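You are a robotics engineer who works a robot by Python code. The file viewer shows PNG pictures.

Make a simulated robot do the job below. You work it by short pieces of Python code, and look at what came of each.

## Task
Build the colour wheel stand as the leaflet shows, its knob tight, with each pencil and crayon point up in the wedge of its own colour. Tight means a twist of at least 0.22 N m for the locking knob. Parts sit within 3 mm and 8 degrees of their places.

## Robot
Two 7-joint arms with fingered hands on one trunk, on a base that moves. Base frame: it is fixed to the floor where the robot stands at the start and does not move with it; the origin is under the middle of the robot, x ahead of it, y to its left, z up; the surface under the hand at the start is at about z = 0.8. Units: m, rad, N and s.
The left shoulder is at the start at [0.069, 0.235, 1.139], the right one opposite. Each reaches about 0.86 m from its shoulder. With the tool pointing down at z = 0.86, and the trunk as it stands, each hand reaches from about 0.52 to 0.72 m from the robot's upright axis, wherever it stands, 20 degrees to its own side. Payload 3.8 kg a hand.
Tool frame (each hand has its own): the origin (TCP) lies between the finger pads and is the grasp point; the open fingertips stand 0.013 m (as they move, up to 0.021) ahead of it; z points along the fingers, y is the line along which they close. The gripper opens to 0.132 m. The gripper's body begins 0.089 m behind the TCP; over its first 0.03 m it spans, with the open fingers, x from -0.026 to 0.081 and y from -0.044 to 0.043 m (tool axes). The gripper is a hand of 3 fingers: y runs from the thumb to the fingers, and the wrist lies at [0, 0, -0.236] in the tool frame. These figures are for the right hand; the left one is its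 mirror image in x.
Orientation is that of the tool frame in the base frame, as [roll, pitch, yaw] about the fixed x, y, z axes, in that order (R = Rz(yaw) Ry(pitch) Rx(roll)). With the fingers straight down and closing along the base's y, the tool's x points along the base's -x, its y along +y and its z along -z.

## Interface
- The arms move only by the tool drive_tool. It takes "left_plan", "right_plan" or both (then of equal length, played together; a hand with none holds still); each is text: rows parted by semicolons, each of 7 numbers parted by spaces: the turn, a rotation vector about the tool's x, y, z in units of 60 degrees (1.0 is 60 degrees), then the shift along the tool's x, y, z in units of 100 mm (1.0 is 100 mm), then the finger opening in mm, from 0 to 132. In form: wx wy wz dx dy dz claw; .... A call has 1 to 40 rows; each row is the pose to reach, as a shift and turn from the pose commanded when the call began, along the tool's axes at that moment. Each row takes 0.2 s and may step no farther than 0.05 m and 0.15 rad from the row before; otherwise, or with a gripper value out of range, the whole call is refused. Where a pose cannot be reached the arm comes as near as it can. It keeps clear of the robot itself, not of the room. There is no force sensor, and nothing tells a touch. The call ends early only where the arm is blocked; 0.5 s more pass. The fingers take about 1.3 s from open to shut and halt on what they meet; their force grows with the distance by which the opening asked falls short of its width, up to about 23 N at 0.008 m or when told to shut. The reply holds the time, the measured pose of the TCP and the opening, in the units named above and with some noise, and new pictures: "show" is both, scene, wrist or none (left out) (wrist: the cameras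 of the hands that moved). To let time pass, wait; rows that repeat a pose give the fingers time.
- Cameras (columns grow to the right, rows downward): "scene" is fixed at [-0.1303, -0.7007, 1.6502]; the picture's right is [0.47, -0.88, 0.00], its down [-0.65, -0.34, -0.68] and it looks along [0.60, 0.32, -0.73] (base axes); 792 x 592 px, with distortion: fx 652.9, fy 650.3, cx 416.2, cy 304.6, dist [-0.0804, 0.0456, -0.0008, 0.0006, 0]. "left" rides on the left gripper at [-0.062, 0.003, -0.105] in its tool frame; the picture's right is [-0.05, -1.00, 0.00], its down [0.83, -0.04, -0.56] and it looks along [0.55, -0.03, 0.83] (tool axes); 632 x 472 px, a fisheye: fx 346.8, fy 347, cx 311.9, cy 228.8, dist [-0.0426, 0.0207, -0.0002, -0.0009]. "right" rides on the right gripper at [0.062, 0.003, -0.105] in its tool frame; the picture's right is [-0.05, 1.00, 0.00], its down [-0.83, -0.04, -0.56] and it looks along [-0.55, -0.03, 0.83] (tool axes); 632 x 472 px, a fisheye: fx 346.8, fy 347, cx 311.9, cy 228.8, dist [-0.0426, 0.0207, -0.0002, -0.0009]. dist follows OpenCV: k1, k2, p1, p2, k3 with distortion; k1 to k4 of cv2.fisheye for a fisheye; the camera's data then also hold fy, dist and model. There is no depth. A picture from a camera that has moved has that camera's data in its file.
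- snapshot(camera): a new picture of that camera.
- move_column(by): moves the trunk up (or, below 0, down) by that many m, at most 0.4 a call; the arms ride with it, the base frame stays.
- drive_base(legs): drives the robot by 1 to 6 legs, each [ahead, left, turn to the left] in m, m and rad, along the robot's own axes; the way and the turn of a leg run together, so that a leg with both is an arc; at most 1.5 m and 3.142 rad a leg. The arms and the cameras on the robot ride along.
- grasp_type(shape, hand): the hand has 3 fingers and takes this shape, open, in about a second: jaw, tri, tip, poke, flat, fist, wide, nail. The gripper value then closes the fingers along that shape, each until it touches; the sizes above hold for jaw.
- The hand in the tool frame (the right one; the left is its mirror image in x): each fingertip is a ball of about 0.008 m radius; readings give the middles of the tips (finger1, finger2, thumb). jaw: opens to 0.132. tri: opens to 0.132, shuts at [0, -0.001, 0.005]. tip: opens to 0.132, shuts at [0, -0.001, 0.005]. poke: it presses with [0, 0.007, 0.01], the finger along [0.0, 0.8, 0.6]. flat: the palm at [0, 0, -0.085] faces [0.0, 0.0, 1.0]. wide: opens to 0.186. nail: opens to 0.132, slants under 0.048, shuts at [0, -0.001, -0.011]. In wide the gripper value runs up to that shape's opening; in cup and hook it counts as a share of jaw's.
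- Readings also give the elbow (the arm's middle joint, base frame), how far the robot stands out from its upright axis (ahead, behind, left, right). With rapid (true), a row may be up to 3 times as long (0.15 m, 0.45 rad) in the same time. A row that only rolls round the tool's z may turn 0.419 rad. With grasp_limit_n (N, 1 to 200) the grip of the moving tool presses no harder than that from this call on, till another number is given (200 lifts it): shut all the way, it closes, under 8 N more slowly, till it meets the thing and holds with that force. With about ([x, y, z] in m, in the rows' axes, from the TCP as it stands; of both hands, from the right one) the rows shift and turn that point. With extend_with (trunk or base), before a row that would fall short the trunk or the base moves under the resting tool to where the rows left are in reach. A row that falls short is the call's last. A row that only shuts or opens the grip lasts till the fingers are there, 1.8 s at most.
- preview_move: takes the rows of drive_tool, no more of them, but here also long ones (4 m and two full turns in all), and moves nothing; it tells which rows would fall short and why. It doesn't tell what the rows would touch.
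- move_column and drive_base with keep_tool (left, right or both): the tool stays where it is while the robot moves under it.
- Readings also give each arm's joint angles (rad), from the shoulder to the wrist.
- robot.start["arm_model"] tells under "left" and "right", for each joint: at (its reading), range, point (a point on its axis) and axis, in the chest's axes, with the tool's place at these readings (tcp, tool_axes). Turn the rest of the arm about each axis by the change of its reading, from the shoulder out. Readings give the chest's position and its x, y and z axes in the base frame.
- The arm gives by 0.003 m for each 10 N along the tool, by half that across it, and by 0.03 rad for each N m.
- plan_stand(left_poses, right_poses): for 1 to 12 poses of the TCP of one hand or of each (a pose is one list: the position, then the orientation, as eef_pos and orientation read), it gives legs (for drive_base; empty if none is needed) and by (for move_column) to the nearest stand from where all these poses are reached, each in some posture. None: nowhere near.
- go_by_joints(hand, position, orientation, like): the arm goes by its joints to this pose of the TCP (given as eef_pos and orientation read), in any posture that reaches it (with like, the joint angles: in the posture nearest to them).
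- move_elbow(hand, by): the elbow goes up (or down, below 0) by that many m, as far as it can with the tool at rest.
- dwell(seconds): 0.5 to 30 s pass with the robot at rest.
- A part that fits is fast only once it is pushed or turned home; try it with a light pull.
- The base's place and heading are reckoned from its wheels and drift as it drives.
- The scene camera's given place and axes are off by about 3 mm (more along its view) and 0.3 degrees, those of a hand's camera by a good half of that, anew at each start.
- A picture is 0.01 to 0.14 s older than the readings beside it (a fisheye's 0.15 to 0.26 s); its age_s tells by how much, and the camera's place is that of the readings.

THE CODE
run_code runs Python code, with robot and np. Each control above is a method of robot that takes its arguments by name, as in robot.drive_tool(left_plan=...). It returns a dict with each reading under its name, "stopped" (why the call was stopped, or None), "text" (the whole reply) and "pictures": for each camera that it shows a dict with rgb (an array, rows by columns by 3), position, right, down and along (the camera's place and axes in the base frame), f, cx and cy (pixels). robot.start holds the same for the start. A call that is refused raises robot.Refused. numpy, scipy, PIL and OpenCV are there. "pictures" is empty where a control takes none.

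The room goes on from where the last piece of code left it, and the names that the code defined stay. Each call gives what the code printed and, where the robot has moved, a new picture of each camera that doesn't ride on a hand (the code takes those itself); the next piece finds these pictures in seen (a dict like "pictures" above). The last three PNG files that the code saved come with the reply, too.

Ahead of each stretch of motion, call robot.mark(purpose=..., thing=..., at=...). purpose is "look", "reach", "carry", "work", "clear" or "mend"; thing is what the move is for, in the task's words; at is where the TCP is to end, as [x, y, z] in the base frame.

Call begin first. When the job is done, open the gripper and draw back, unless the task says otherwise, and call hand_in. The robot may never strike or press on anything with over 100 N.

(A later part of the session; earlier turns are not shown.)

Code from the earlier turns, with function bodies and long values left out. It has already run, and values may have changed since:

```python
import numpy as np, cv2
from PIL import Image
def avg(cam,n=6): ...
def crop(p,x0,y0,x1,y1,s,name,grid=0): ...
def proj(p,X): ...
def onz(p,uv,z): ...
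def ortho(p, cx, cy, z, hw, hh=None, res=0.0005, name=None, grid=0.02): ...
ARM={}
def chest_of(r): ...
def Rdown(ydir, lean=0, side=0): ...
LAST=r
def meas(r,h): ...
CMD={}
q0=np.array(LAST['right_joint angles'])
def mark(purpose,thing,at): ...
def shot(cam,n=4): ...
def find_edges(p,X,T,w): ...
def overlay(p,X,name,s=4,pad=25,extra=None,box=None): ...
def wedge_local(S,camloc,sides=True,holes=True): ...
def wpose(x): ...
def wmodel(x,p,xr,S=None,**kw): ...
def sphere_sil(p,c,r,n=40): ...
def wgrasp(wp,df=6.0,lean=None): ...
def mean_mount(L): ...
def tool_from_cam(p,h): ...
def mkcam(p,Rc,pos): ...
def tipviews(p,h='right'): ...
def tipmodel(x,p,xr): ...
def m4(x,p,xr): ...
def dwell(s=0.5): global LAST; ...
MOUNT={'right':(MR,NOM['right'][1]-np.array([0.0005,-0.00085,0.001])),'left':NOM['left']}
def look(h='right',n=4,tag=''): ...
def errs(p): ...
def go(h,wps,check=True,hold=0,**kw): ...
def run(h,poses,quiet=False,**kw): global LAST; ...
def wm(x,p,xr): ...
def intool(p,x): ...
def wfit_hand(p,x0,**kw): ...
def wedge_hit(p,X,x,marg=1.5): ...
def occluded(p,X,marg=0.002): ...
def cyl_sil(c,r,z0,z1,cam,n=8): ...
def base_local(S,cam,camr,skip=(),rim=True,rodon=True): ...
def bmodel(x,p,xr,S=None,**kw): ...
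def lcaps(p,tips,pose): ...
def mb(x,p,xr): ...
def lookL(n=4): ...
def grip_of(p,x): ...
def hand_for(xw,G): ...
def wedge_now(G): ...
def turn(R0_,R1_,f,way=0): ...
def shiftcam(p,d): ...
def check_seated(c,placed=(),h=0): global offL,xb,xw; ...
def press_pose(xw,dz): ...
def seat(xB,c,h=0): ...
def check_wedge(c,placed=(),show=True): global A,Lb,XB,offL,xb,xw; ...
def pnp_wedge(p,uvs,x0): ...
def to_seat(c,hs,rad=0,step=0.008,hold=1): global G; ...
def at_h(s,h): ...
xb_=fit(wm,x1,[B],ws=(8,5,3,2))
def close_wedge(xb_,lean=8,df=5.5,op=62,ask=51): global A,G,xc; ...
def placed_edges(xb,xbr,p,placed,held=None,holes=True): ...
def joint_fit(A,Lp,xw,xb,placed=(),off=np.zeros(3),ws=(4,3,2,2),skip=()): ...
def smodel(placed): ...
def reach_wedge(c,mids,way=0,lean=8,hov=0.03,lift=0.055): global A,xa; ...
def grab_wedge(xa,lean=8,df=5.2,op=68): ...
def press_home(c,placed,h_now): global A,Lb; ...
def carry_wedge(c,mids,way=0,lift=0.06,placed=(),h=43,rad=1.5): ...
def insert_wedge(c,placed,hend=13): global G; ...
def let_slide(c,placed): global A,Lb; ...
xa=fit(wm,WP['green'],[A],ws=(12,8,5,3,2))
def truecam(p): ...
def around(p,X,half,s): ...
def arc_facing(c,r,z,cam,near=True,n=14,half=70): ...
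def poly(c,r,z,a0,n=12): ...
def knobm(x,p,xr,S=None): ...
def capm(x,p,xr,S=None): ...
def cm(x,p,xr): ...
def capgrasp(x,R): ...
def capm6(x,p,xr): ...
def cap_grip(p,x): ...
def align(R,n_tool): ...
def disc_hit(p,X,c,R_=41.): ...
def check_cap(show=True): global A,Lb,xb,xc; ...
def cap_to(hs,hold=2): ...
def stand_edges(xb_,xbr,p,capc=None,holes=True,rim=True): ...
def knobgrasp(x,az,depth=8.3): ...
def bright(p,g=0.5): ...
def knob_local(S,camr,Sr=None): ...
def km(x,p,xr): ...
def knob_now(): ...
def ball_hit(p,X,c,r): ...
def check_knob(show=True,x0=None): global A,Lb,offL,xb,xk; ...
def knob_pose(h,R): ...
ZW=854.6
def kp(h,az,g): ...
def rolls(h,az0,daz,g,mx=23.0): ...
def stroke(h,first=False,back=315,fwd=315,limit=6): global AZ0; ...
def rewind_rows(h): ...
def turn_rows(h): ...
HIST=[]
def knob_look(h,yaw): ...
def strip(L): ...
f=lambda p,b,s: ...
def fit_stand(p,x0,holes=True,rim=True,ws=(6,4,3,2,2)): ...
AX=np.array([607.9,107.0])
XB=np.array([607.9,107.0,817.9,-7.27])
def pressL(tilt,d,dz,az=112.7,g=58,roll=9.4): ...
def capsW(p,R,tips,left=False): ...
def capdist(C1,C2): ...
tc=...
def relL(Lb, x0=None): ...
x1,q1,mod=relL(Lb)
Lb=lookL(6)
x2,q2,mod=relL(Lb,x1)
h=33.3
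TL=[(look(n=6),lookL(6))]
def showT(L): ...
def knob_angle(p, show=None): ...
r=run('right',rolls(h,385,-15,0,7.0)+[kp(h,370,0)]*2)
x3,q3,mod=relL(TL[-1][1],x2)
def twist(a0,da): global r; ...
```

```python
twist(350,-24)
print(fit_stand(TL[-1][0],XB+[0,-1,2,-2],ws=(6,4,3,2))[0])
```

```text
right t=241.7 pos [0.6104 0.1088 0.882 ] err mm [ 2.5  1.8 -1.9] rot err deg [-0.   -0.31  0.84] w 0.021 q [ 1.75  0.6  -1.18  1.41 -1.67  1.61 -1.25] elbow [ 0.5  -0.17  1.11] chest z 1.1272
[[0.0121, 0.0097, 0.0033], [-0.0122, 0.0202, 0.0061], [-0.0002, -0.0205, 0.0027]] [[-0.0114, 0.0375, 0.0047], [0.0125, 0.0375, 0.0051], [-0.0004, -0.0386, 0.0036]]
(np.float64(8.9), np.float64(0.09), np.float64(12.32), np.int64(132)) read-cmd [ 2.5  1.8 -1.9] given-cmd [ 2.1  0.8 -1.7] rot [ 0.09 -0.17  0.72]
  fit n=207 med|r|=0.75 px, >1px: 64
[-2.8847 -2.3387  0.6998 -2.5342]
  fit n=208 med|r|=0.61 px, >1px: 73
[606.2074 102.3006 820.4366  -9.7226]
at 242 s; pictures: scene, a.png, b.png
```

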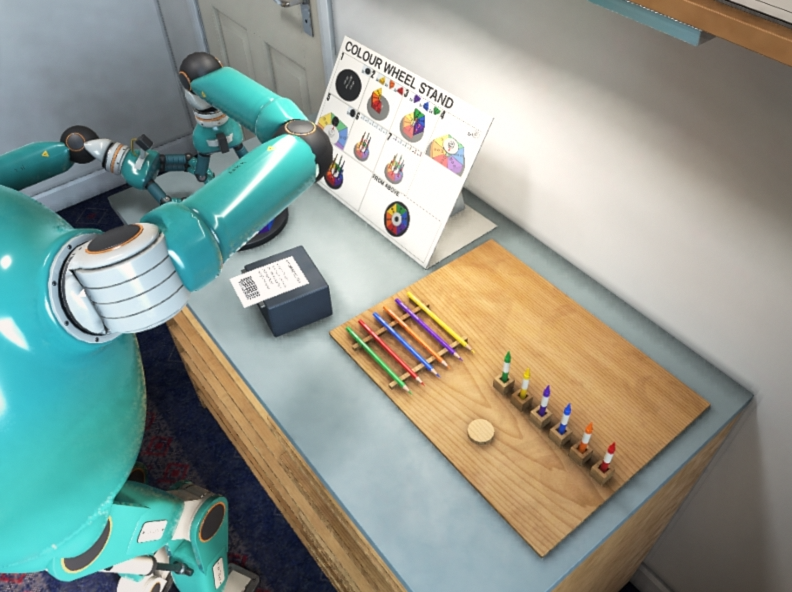

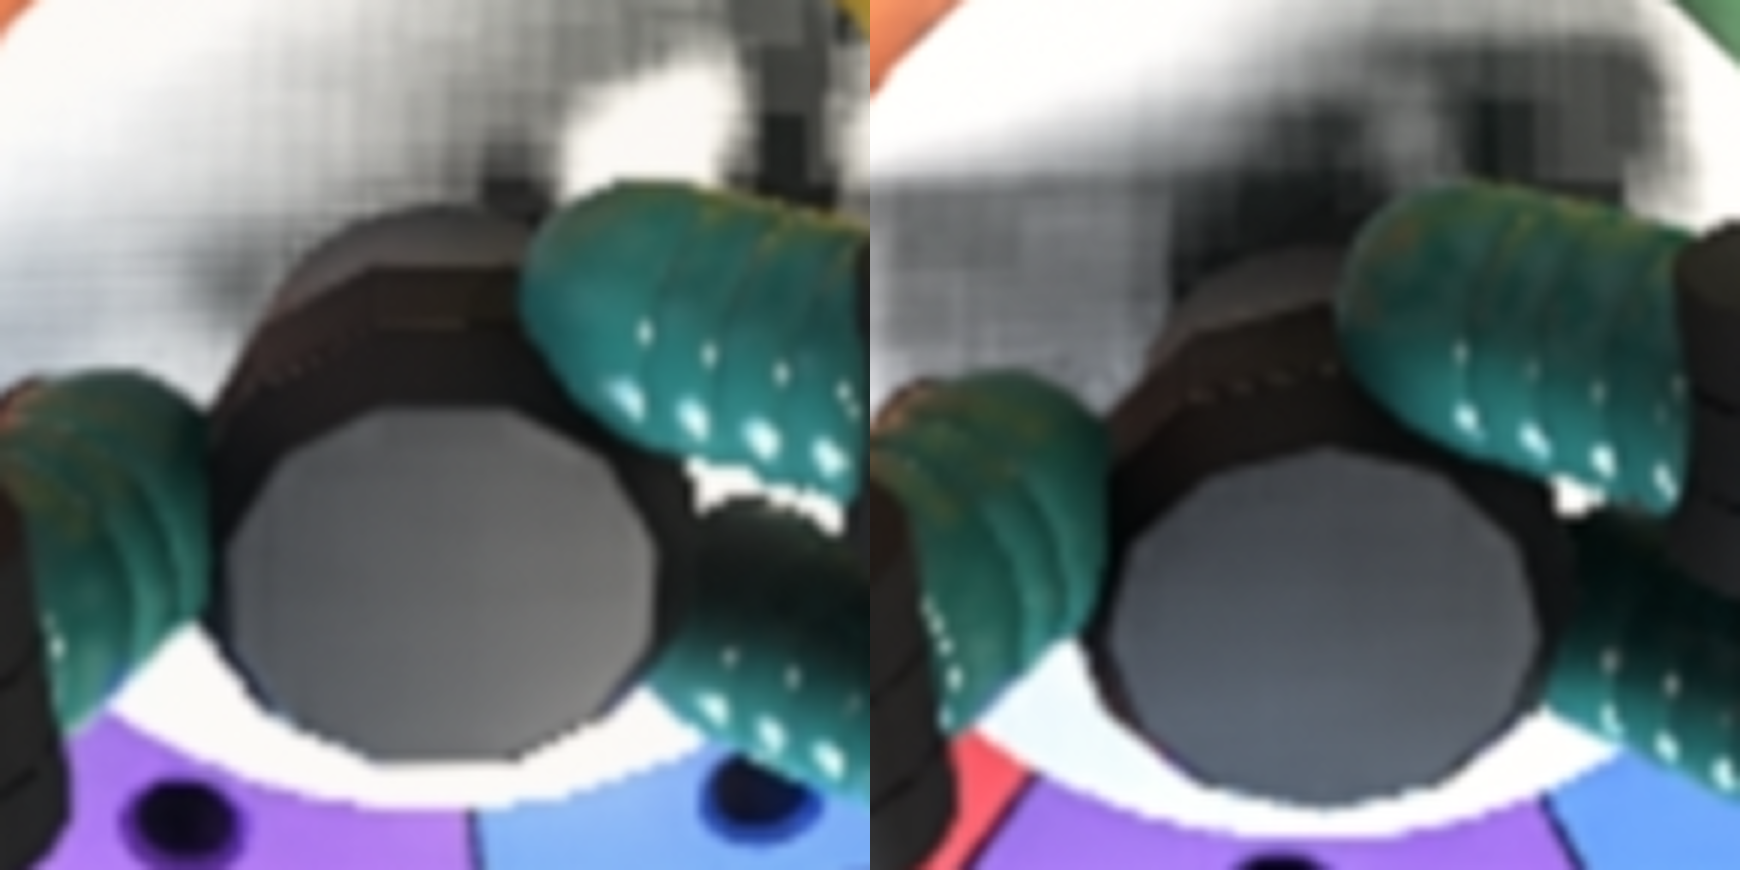

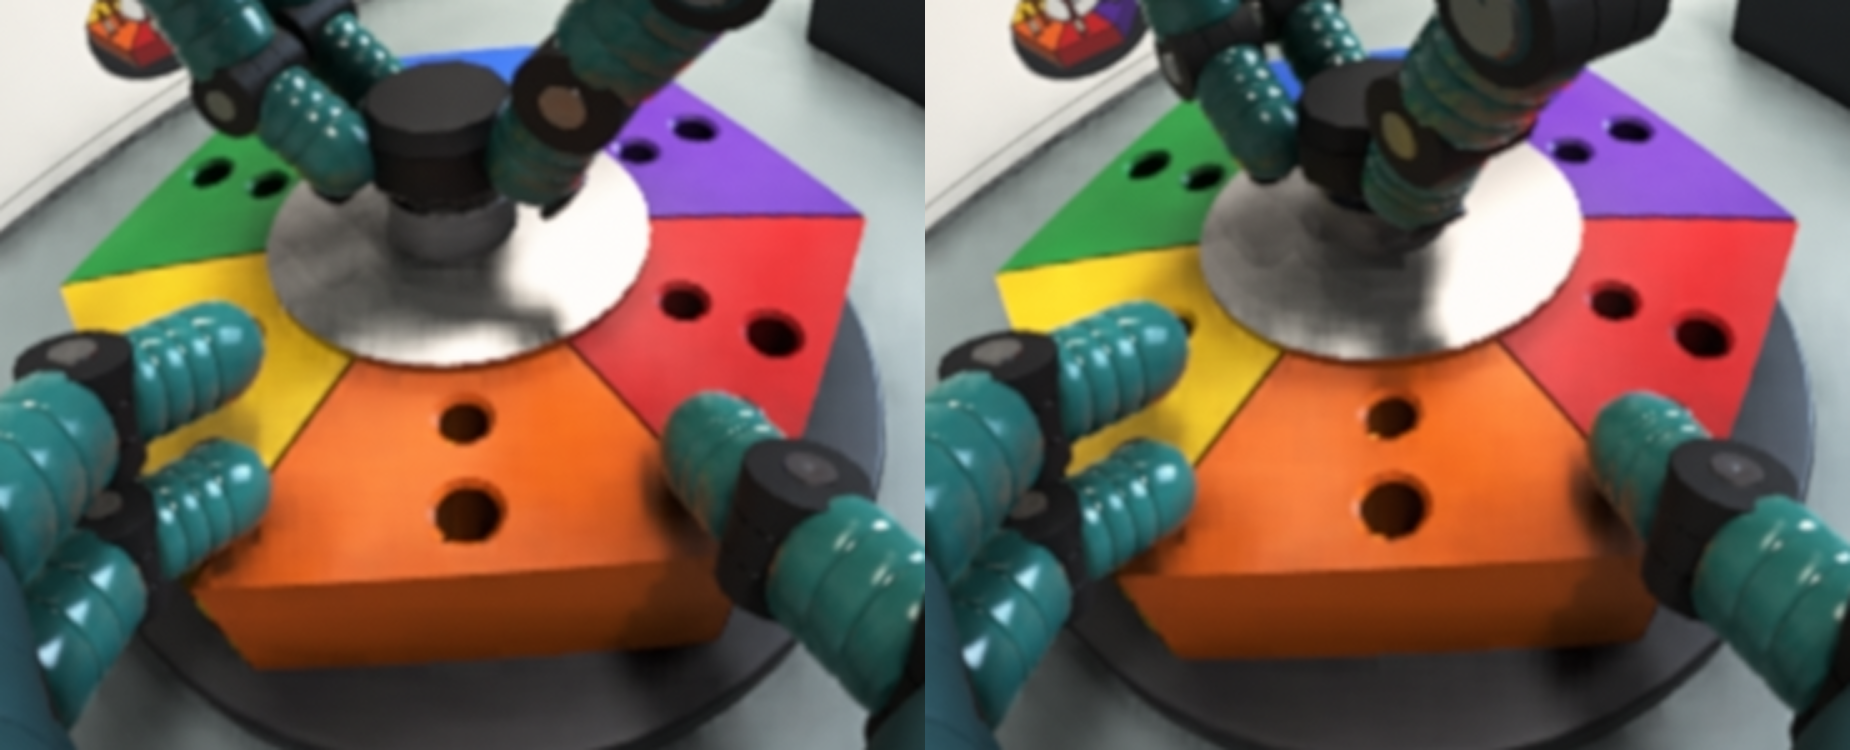

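```python
B0=look(n=10); q0=np.mean([robot.snapshot(camera='right')['right_joint angles'] for i in range(8)],0)
mark('work','locking knob',kp(h,326,42)[0])
r=run('right',[kp(h,326,42)]*3)
B1=look(n=10); Lb=lookL(6); q1=np.mean([robot.snapshot(camera='right')['right_joint angles'] for i in range(8)],0)
print(errs(B0),errs(B1)); print(np.degrees(q1-q0))
xa=fit_stand(B0,[606.2,102.3,820.4,-9.7],ws=(4,3,2))[0]; xb_=fit_stand(B1,[606.2,103.3,819.4,-9.7],ws=(6,4,3,2))[0]; print(xa,xb_)
print(relL(Lb,x2+[-2.5,-2,0,-2.5])[0]-x2)
Image.fromarray(np.hstack([B0['rgb'],B1['rgb']])).resize((1896,708),Image.BICUBIC).save('a.png')
showT([TL[-1],(B1,Lb)])
Image.fromarray(np.hstack([B0['rgb'],B1['rgb']])).resize((1896,708),Image.BICUBIC).save('c.png')
```

```text
Traceback (most recent call last):
  File "code99", line 1, in <module>
    B0=look(n=10); q0=np.mean([robot.snapshot(camera='right')['right_joint angles'] for i in range(8)],0)
                               ~~~~~~~~~~~~~~~~~~~~~~~~~~~~~~^^^^^^^^^^^^^^^^^^^^^^
KeyError: 'right_joint angles'
at 242 s; pictures: none, as the robot has not moved
```

```python
q0=np.array(LAST['right_joint angles'])
mark('work','locking knob',kp(h,326,42)[0])
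r=run('right',[kp(h,326,42)]*3)
B1=look(n=10); Lb=lookL(6); q1=np.array(LAST['right_joint angles'])
print(errs(B0),errs(B1)); print(np.degrees(q1-q0))
xa=fit_stand(B0,[606.2,102.3,820.4,-9.7],ws=(4,3,2))[0]; xb_=fit_stand(B1,[606.2,103.3,819.4,-9.7],ws=(6,4,3,2))[0]; print(xa,xb_)
print(relL(Lb,x2+[-2.5,-2,0,-2.5])[0]-x2)
showT([TL[-1],(B1,Lb)])
Image.fromarray(np.hstack([B0['rgb'],B1['rgb']])).resize((1896,708),Image.BICUBIC).save('c.png')
```

```text
right t=243.3 pos [0.6084 0.1065 0.8831] err mm [ 0.5 -0.5 -0.8] rot err deg [-0.16  0.07  0.26] w 0.0424 q [ 1.76  0.6  -1.18  1.41 -1.66  1.62 -1.25] elbow [ 0.5  -0.17  1.11] chest z 1.1264
read-cmd [ 2.5  1.8 -1.9] given-cmd [ 2.1  0.8 -1.7] rot [ 0.09 -0.17  0.72] read-cmd [ 0.5 -0.5 -0.8] given-cmd [0.  0.2 0.5] rot [-0.14  0.15  0.13]
[0.1146 0.     0.0573 0.     0.5157 0.6303 0.5157]
  fit n=208 med|r|=0.62 px, >1px: 73
  fit n=205 med|r|=0.53 px, >1px: 66
[606.21   102.3028 820.4338  -9.7195] [608.1433 104.2177 817.4756  -9.7492]
  fit n=193 med|r|=0.64 px, >1px: 59
[-2.2647 -1.8753  1.3173 -2.1475]
at 243 s; pictures: scene, a.png, b.png, c.png
```

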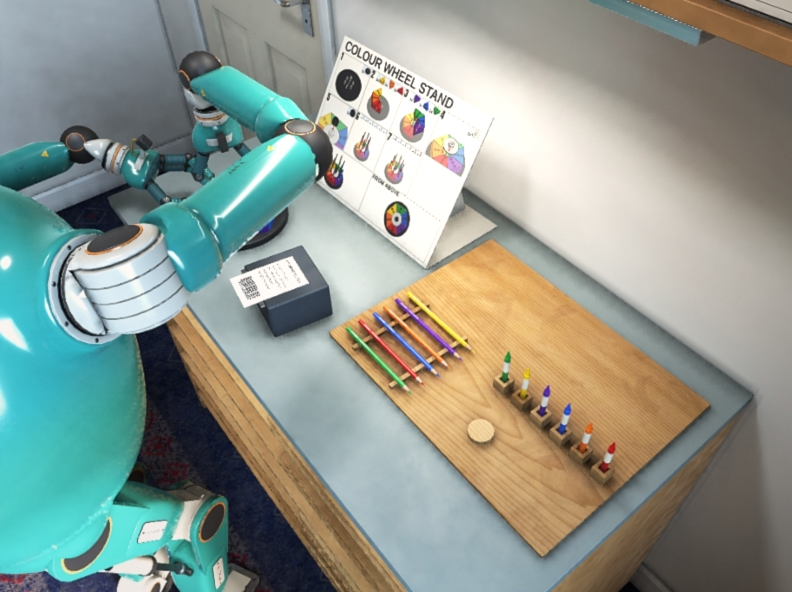

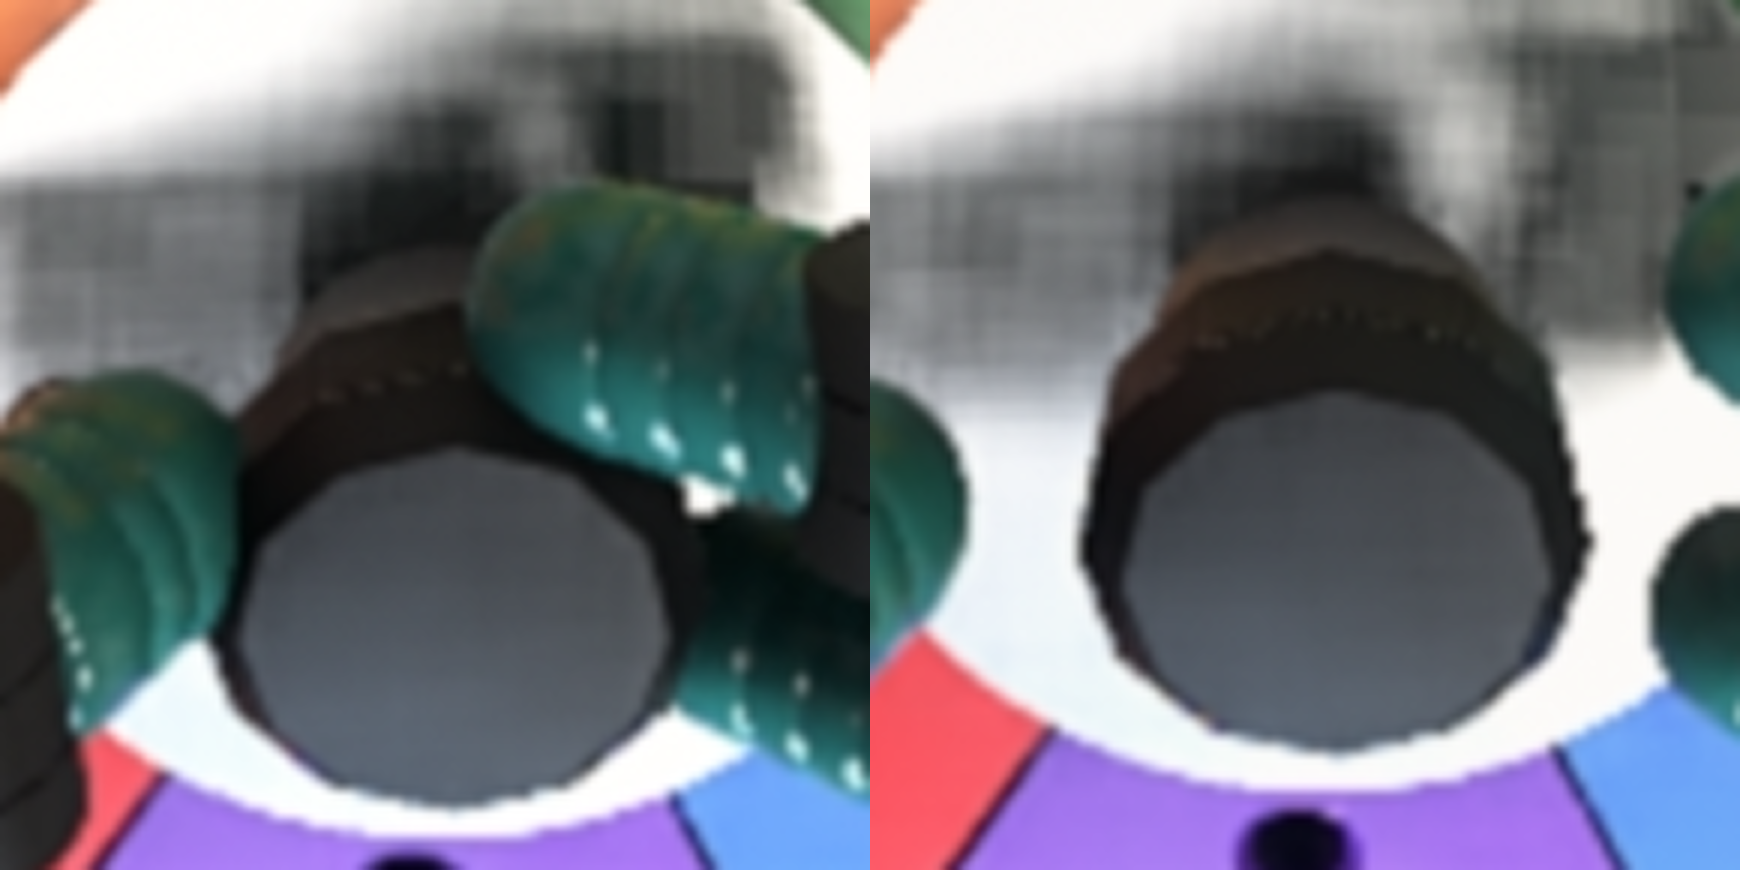

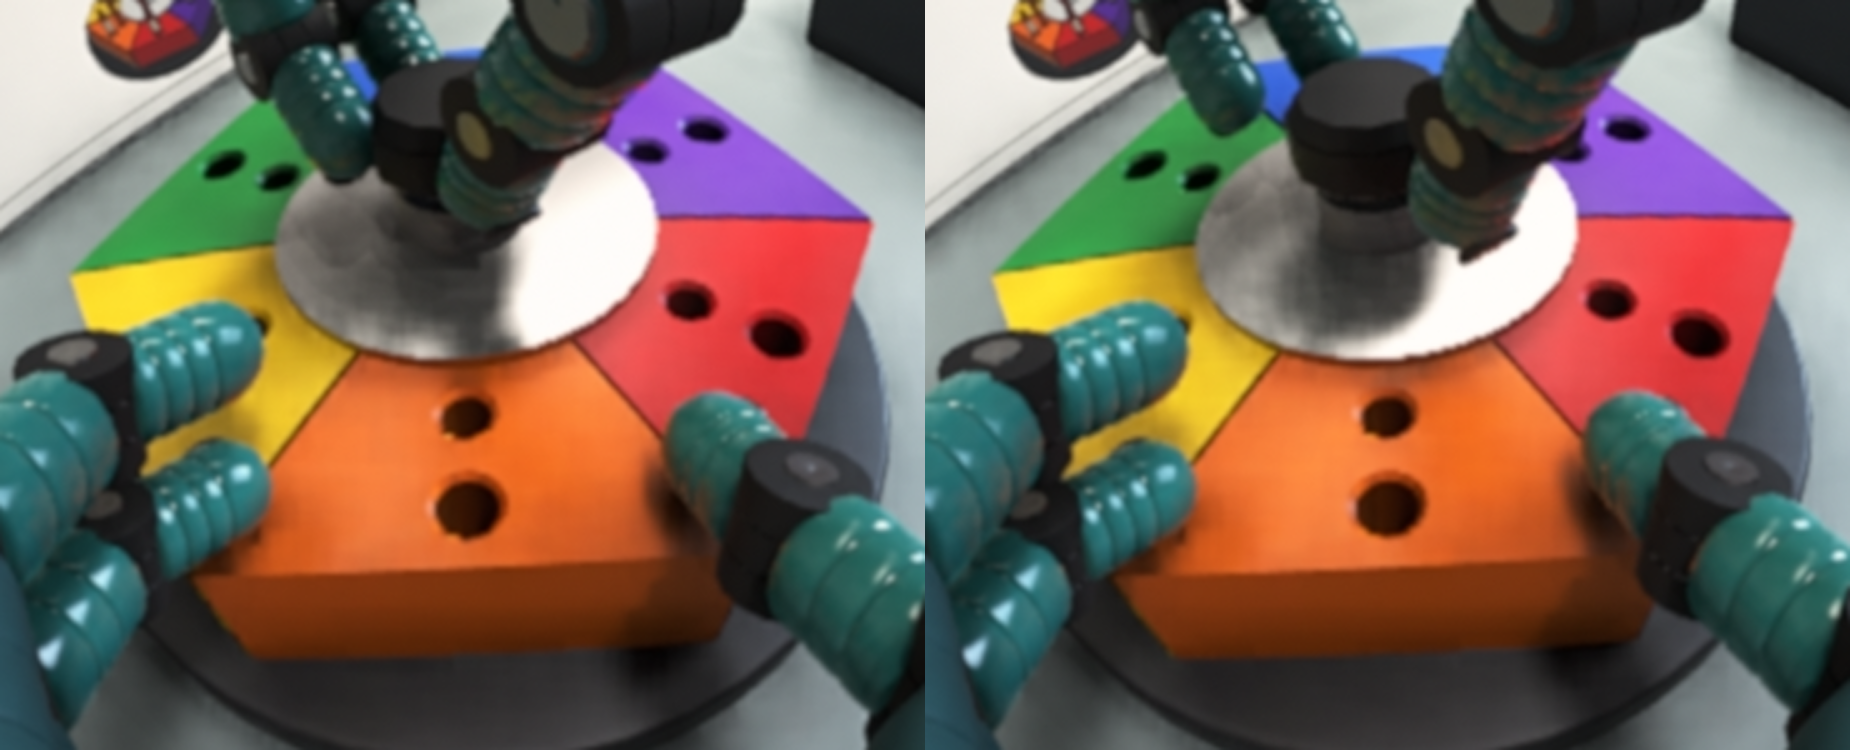

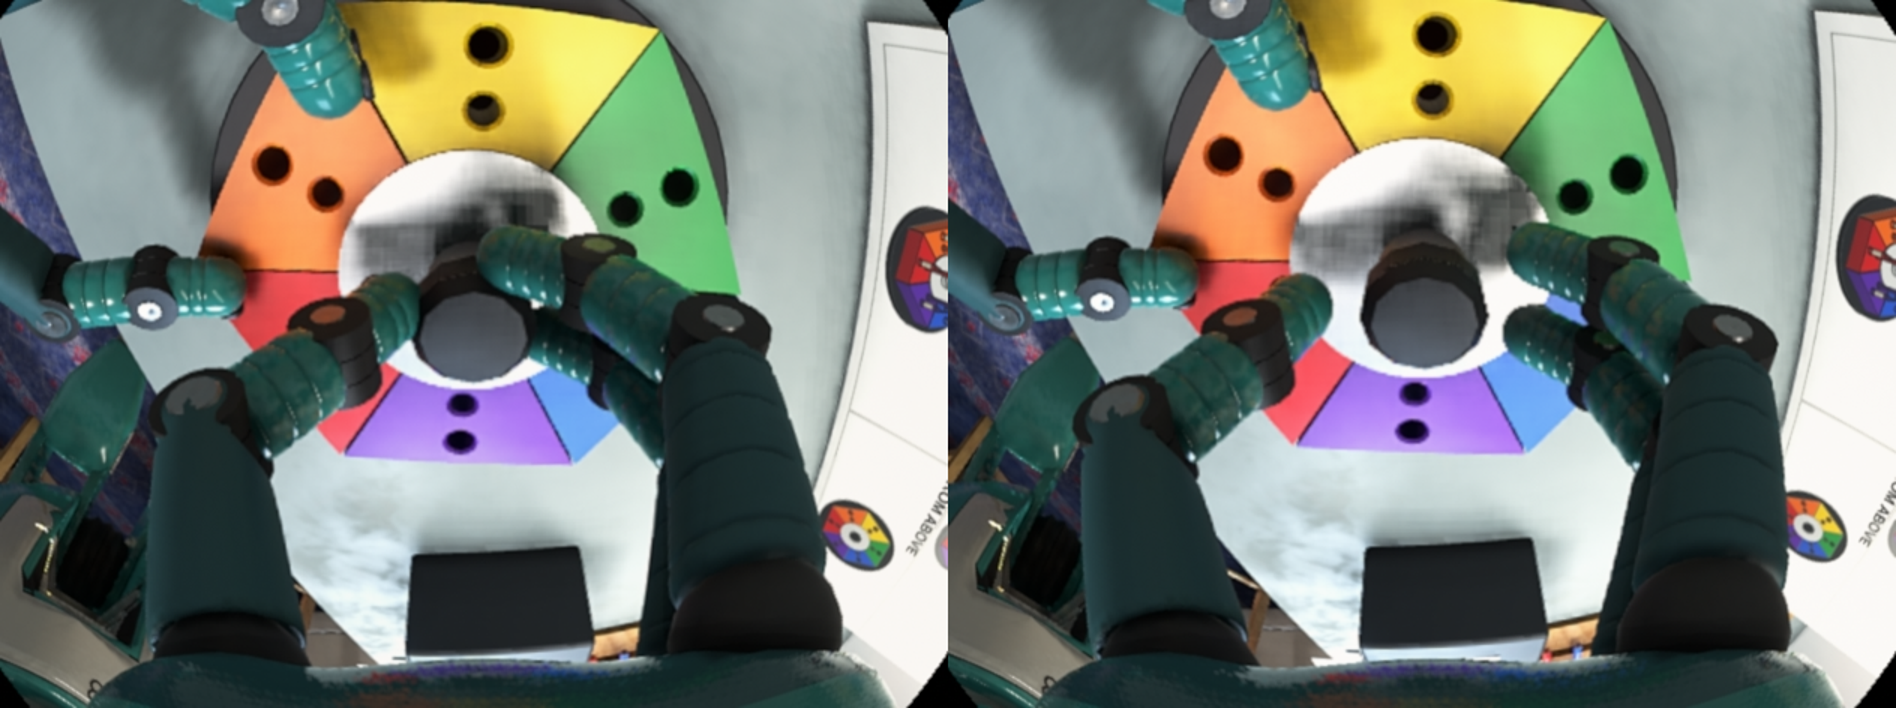

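```python
AX=np.array([607.4,104.0])
print(knob_angle(B1))
AXs=AX.copy(); AX=np.array([606.2,102.3]); ZWs=ZW; ZW+=2.5; print(knob_angle(B0)); AX=AXs; ZW=ZWs
def kp2(h,az,g,xc=1.5,yc=1.0):
    R=Rdown(az); return (np.r_[AX,ZW+h-4.0]-R@np.array([xc,yc,0]))/1000,R,g
CL=capsW(*meas(LAST,'left'),LAST['left_fingertips'],True)
print('shut',[(a,round(capdist(CL,capsW(*kp2(33.3,a,42)[:2],tc))[0]*1000)) for a in range(326,240,-10)])
print('open',[(a,round(capdist(CL,capsW(*kp2(33.3,a,42)[:2],LAST['right_fingertips']))[0]*1000)) for a in range(326,240,-10)])
print((kp2(33.3,326,0)[0]-CMD['right'][0])*1000)
```

```text
(np.float64(22.3), np.float64(0.11), np.float64(13.65), np.int64(125))
(np.float64(25.1), np.float64(0.08), np.float64(13.32), np.int64(121))
shut [(326, 36), (316, 35), (306, 34), (296, 28), (286, 23), (276, 20), (266, 17), (256, 16), (246, 17)]
open [(326, 29), (316, 29), (306, 30), (296, 26), (286, 21), (276, 16), (266, 13), (256, 12), (246, 14)]
[-2.1678 -3.6844  0.    ]
at 243 s; pictures: none, as the robot has not moved
```

```python
def knob_angle(p,c0=None):
    from scipy.ndimage import map_coordinates,gaussian_filter1d
    z=(ZW+33.3)/1000; g=np.log(p['rgb'].astype(float).mean(2)+10)
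    c=onz(p,[314,217],z) if c0 is None else onz(p,c0,z)
    up=p['tool'][1][:,0]; a0=np.degrees(np.arctan2(up[1],up[0]))
    th=np.radians(a0+np.arange(-125,125,1.)); rr=np.arange(0.009,0.0150,0.00005)
    for it in range(4):
        X=c+rr[None,:,None]*np.stack([np.cos(th),np.sin(th),0*th],-1)[:,None,:]
        uv=proj(p,X); I=map_coordinates(g,[uv[...,1],uv[...,0]],order=3)
        D=-gaussian_filter1d(I,3,axis=1,order=1); k=D.argmax(1); re=rr[k]; w=np.clip(D.max(1),0,None)
        ok=(w>0.4*np.median(w))
        M=np.c_[np.ones(len(th)),np.cos(th),np.sin(th),np.cos(12*th),np.sin(12*th)]
        for tol in (0.0015,0.0007,0.0004,0.0003):
            s=np.linalg.lstsq(M[ok],re[ok],rcond=None)[0]; ok&=abs(M@s-re)<tol
        c[:2]+=s[1:3]
    return float(round(np.degrees(np.arctan2(s[4],s[3]))/12%30,1)),float(round(np.hypot(s[3],s[4])*1000,2)),float(round(s[0]*1000,2)),int(ok.sum())
print([knob_angle(a) for a,l in TL[:-1]],knob_angle(B0,[315,224]),knob_angle(B1,[318,215]))
h=33.3
f=np.cumsum([.5,1,1,1,.5])/4
mark('work','locking knob',kp2(h,300,0)[0])
r=run('right',[kp2(h,326,34),kp2(h,326,34),kp2(h,326,0)]+[kp2(h,326-26*x,0) for x in f]+[kp2(h,300,0)]*2)
print(r['right_fingertips'],r['left_fingertips'])
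B2=look(n=10); L2=lookL(6); q2_=np.array(LAST['right_joint angles']); print(errs(B2),knob_angle(B2,[314,210]))
showT([(B1,Lb),(B2,L2)]); print(relL(L2,x2+[-2.5,-2,0,-2.5])[0]-x2)
```

```text
[(18.8, 0.15, 12.35, 241), (17.9, 0.17, 12.66, 230), (10.2, 0.15, 12.76, 222), (2.7, 0.17, 12.77, 244)] (22.7, 0.17, 12.73, 234) (23.4, 0.17, 12.4, 244)
right t=245.8 pos [0.6073 0.1049 0.8836] err mm [ 1.7  0.8 -0.3] rot err deg [-0.09 -0.25  0.14] w 0.0256 q [ 1.74  0.61 -1.17  1.43 -1.68  1.63 -0.78] elbow [ 0.5  -0.18  1.1 ] chest z 1.1269
[[0.0122, 0.0165, 0.0035], [-0.0108, 0.0213, 0.0033], [0.0001, -0.0185, 0.0028]] [[-0.0114, 0.0375, 0.0047], [0.0125, 0.0375, 0.0051], [0.0001, -0.0385, 0.004]]
read-cmd [ 1.7  0.8 -0.3] given-cmd [ 0.2  1.5 -1.6] rot [-0.15 -0.18 -0.04] (22.3, 0.16, 12.71, 249)
  fit n=221 med|r|=0.56 px, >1px: 66
[-2.8706 -2.6089  0.0753 -2.6085]
at 246 s; pictures: scene, a.png, b.png
```

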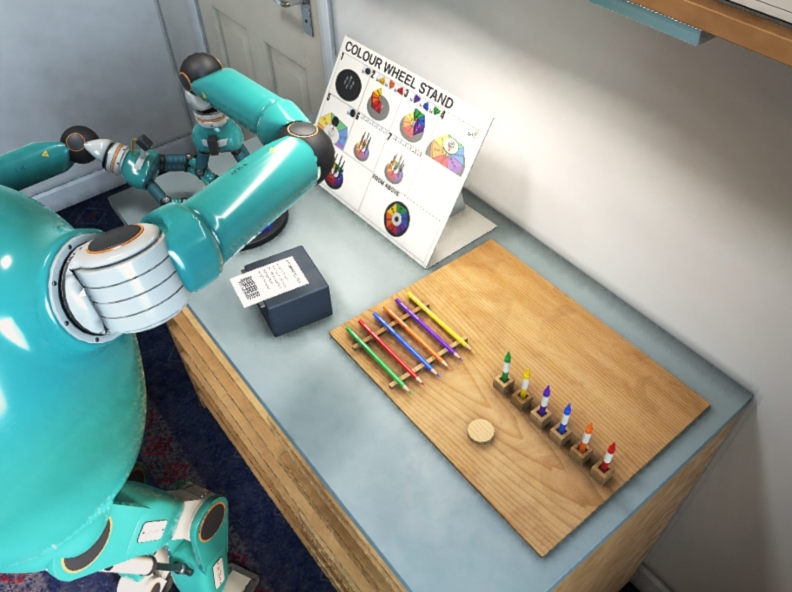

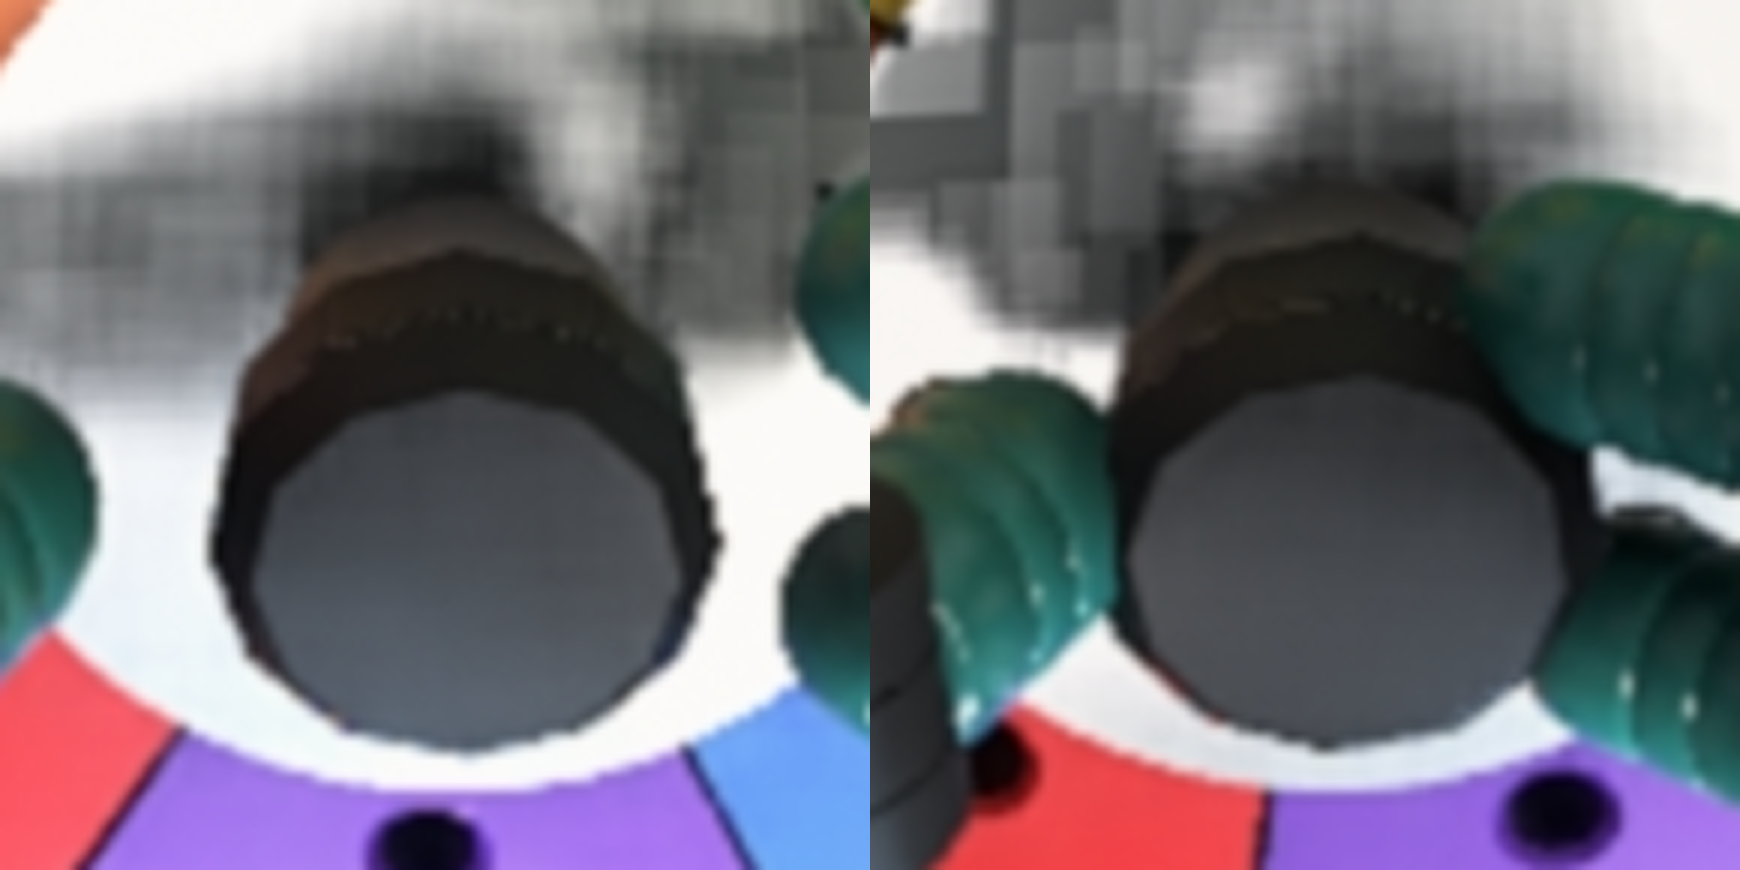

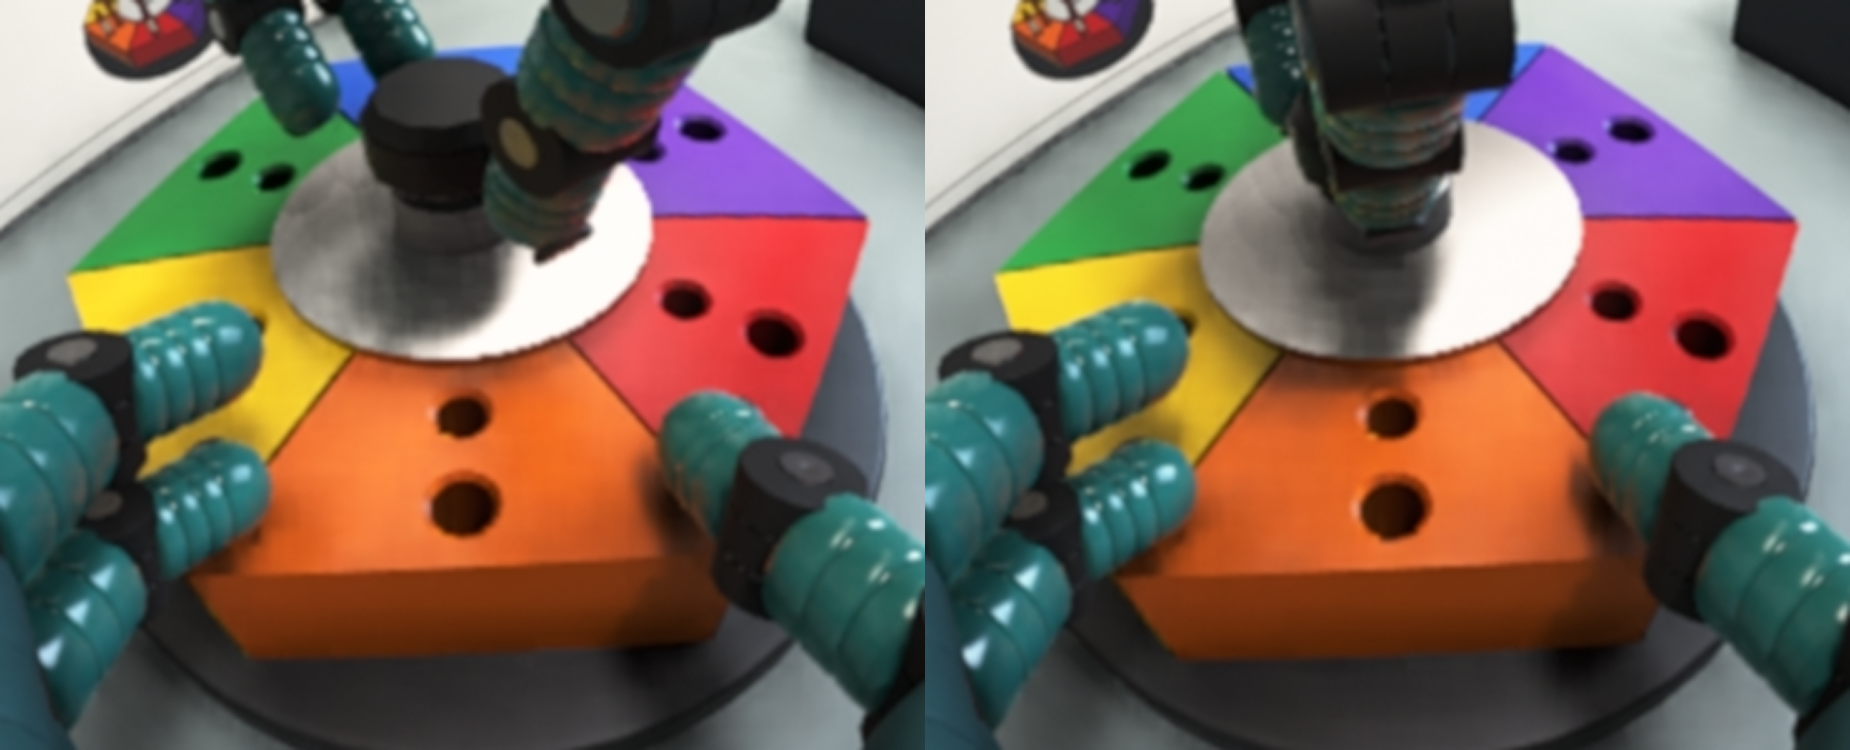

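```python
def twist2(a0,da):
    global r
    f=np.cumsum([.5,1,.5])/2 if abs(da)<14 else np.cumsum([.5,1,1,.5])/3
    mark('work','locking knob',kp2(h,a0+da,0)[0])
    r=run('right',[kp2(h,a0+da*x,0) for x in f]+[kp2(h,a0+da,0)])
    print(r['right_fingertips'],r['left_fingertips'])
    TL.append((look(n=10),lookL(6))); showT(TL[-2:]); print(knob_angle(TL[-1][0],[318,214]),errs(TL[-1][0]))
    x3,q3,mod=relL(TL[-1][1],x2+[-2.5,-2,0,-2.5]); print(x3-x2)
TL.append((B2,L2)); twist2(300,-12)
```

```text
right t=246.8 pos [0.6068 0.1048 0.8826] err mm [ 1.1  0.3 -1.3] rot err deg [-0.12  0.08  0.74] w 0.0252 q [ 1.74  0.61 -1.16  1.42 -1.68  1.63 -0.59] elbow [ 0.5  -0.17  1.1 ] chest z 1.1269
[[0.0122, 0.0165, 0.0035], [-0.0108, 0.0213, 0.0033], [-0.0006, -0.0182, 0.0035]] [[-0.0114, 0.0375, 0.0047], [0.0125, 0.0375, 0.0051], [-0.0004, -0.0382, 0.005]]
(19.3, 0.15, 12.83, 239) read-cmd [ 1.1  0.3 -1.3] given-cmd [-1.3 -0.7 -1.7] rot [-0.05  0.27  0.57]
  fit n=219 med|r|=0.55 px, >1px: 66
[-4.4943 -4.4742  1.2588 -6.065 ]
at 248 s; pictures: scene, a.png, b.png
```

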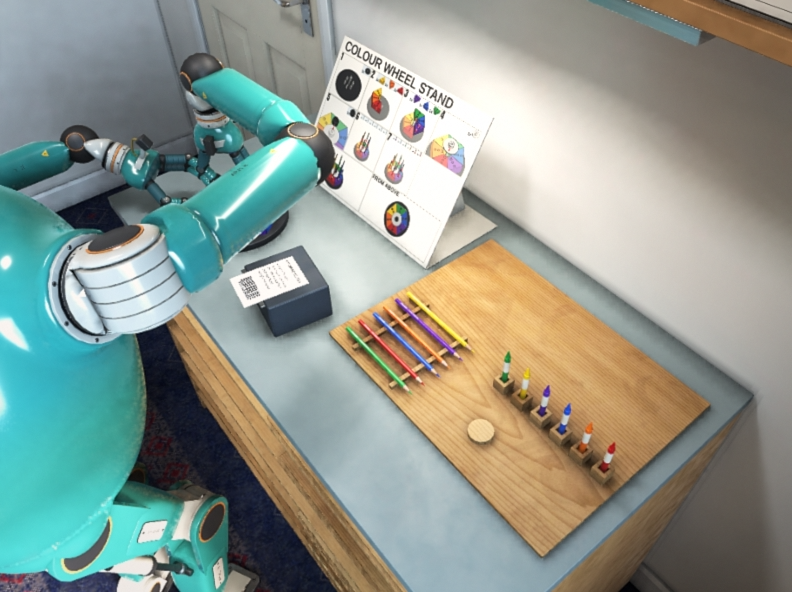

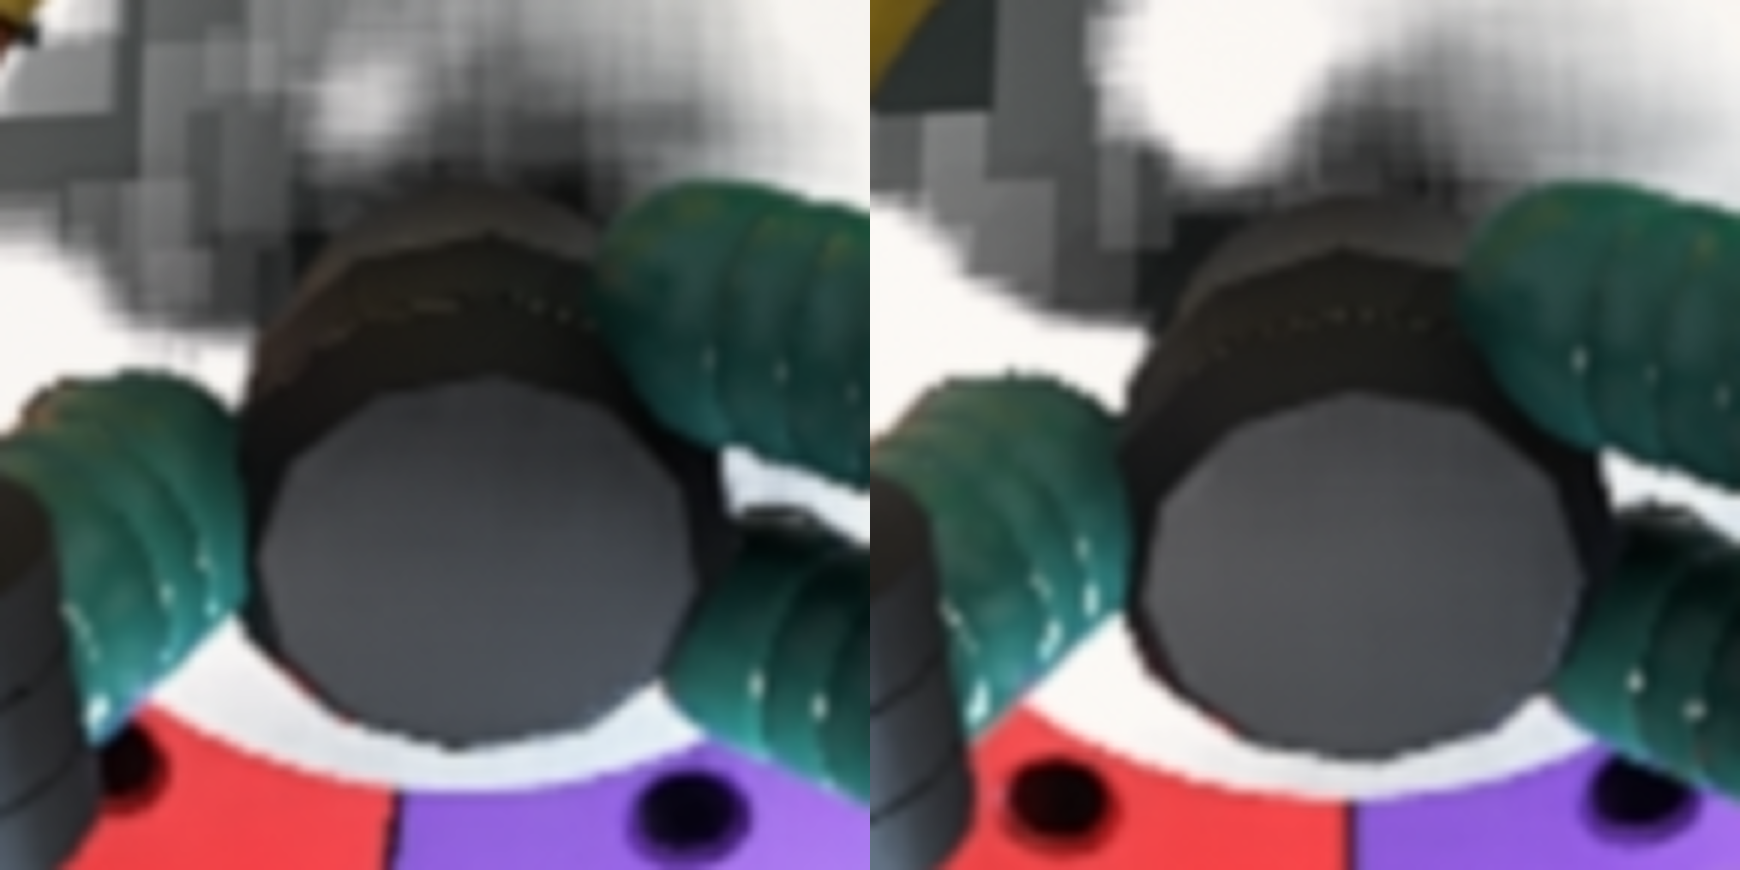

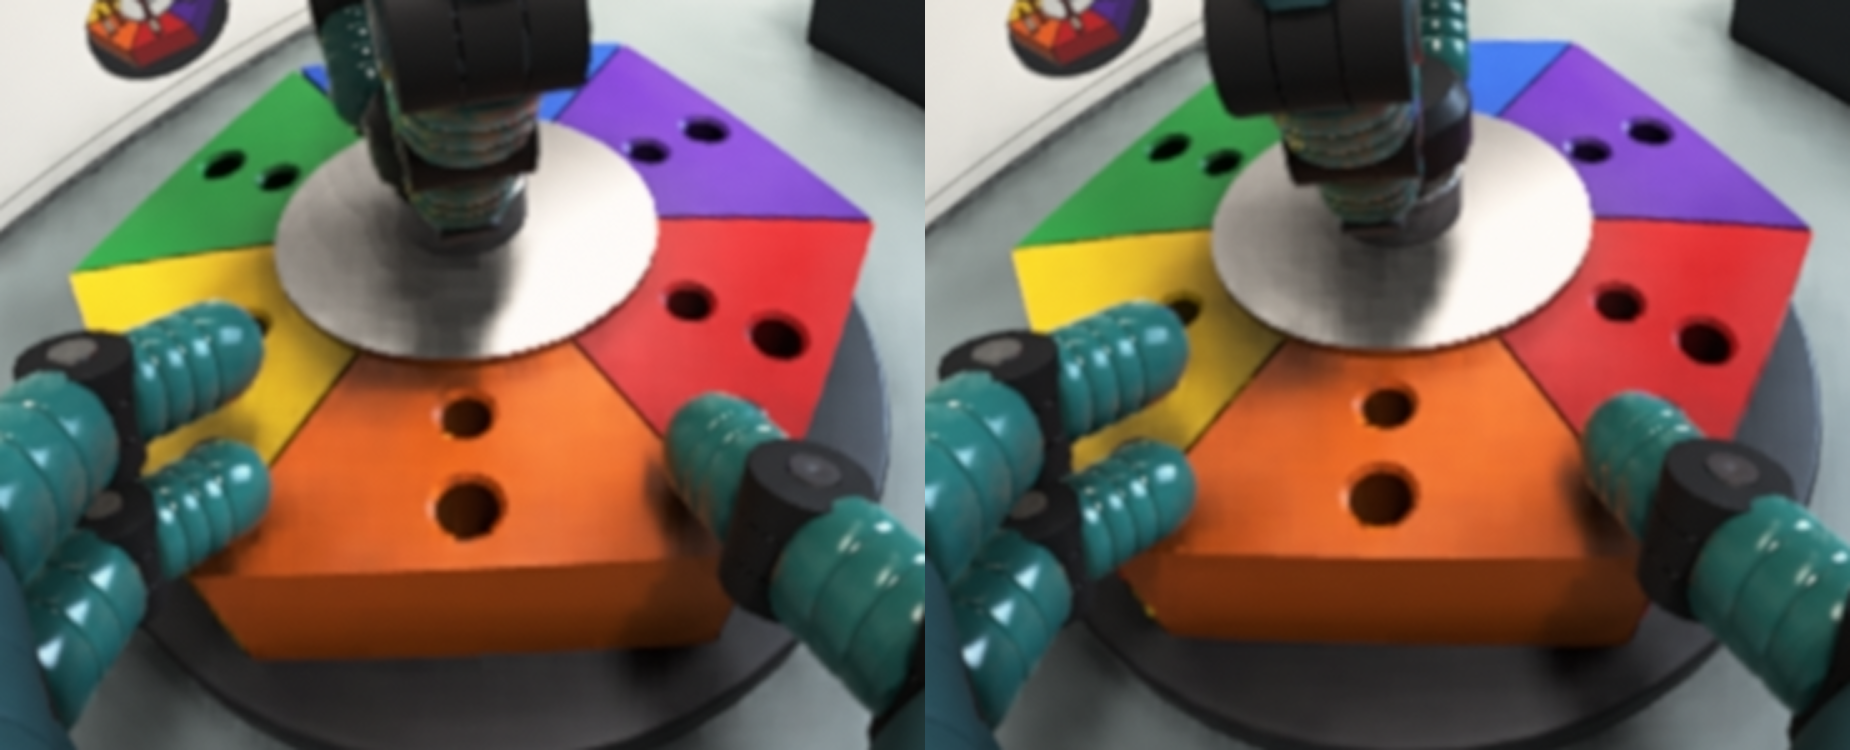

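```python
S5=avg('scene',16)
crop(S5,325,275,495,410,8,'a.png',grid=10)
im=ortho(S5,0.47,-0.36,0.821,0.14,0.13,res=0.00025,name='b.png')
print(ARM['right']['rng'].T, chest_of(LAST)[0], list(MOUNT))
```

```text
[[-1.1519 -0.4014 -2.5656  0.0349 -2.8623 -2.0071 -3.002 ]
 [ 2.9671  2.5656  2.5656  2.5133  2.8623  2.0071  3.002 ]] [0.1022 0.0578 1.1269] ['right', 'left']
at 248 s; pictures: a.png, b.png
```

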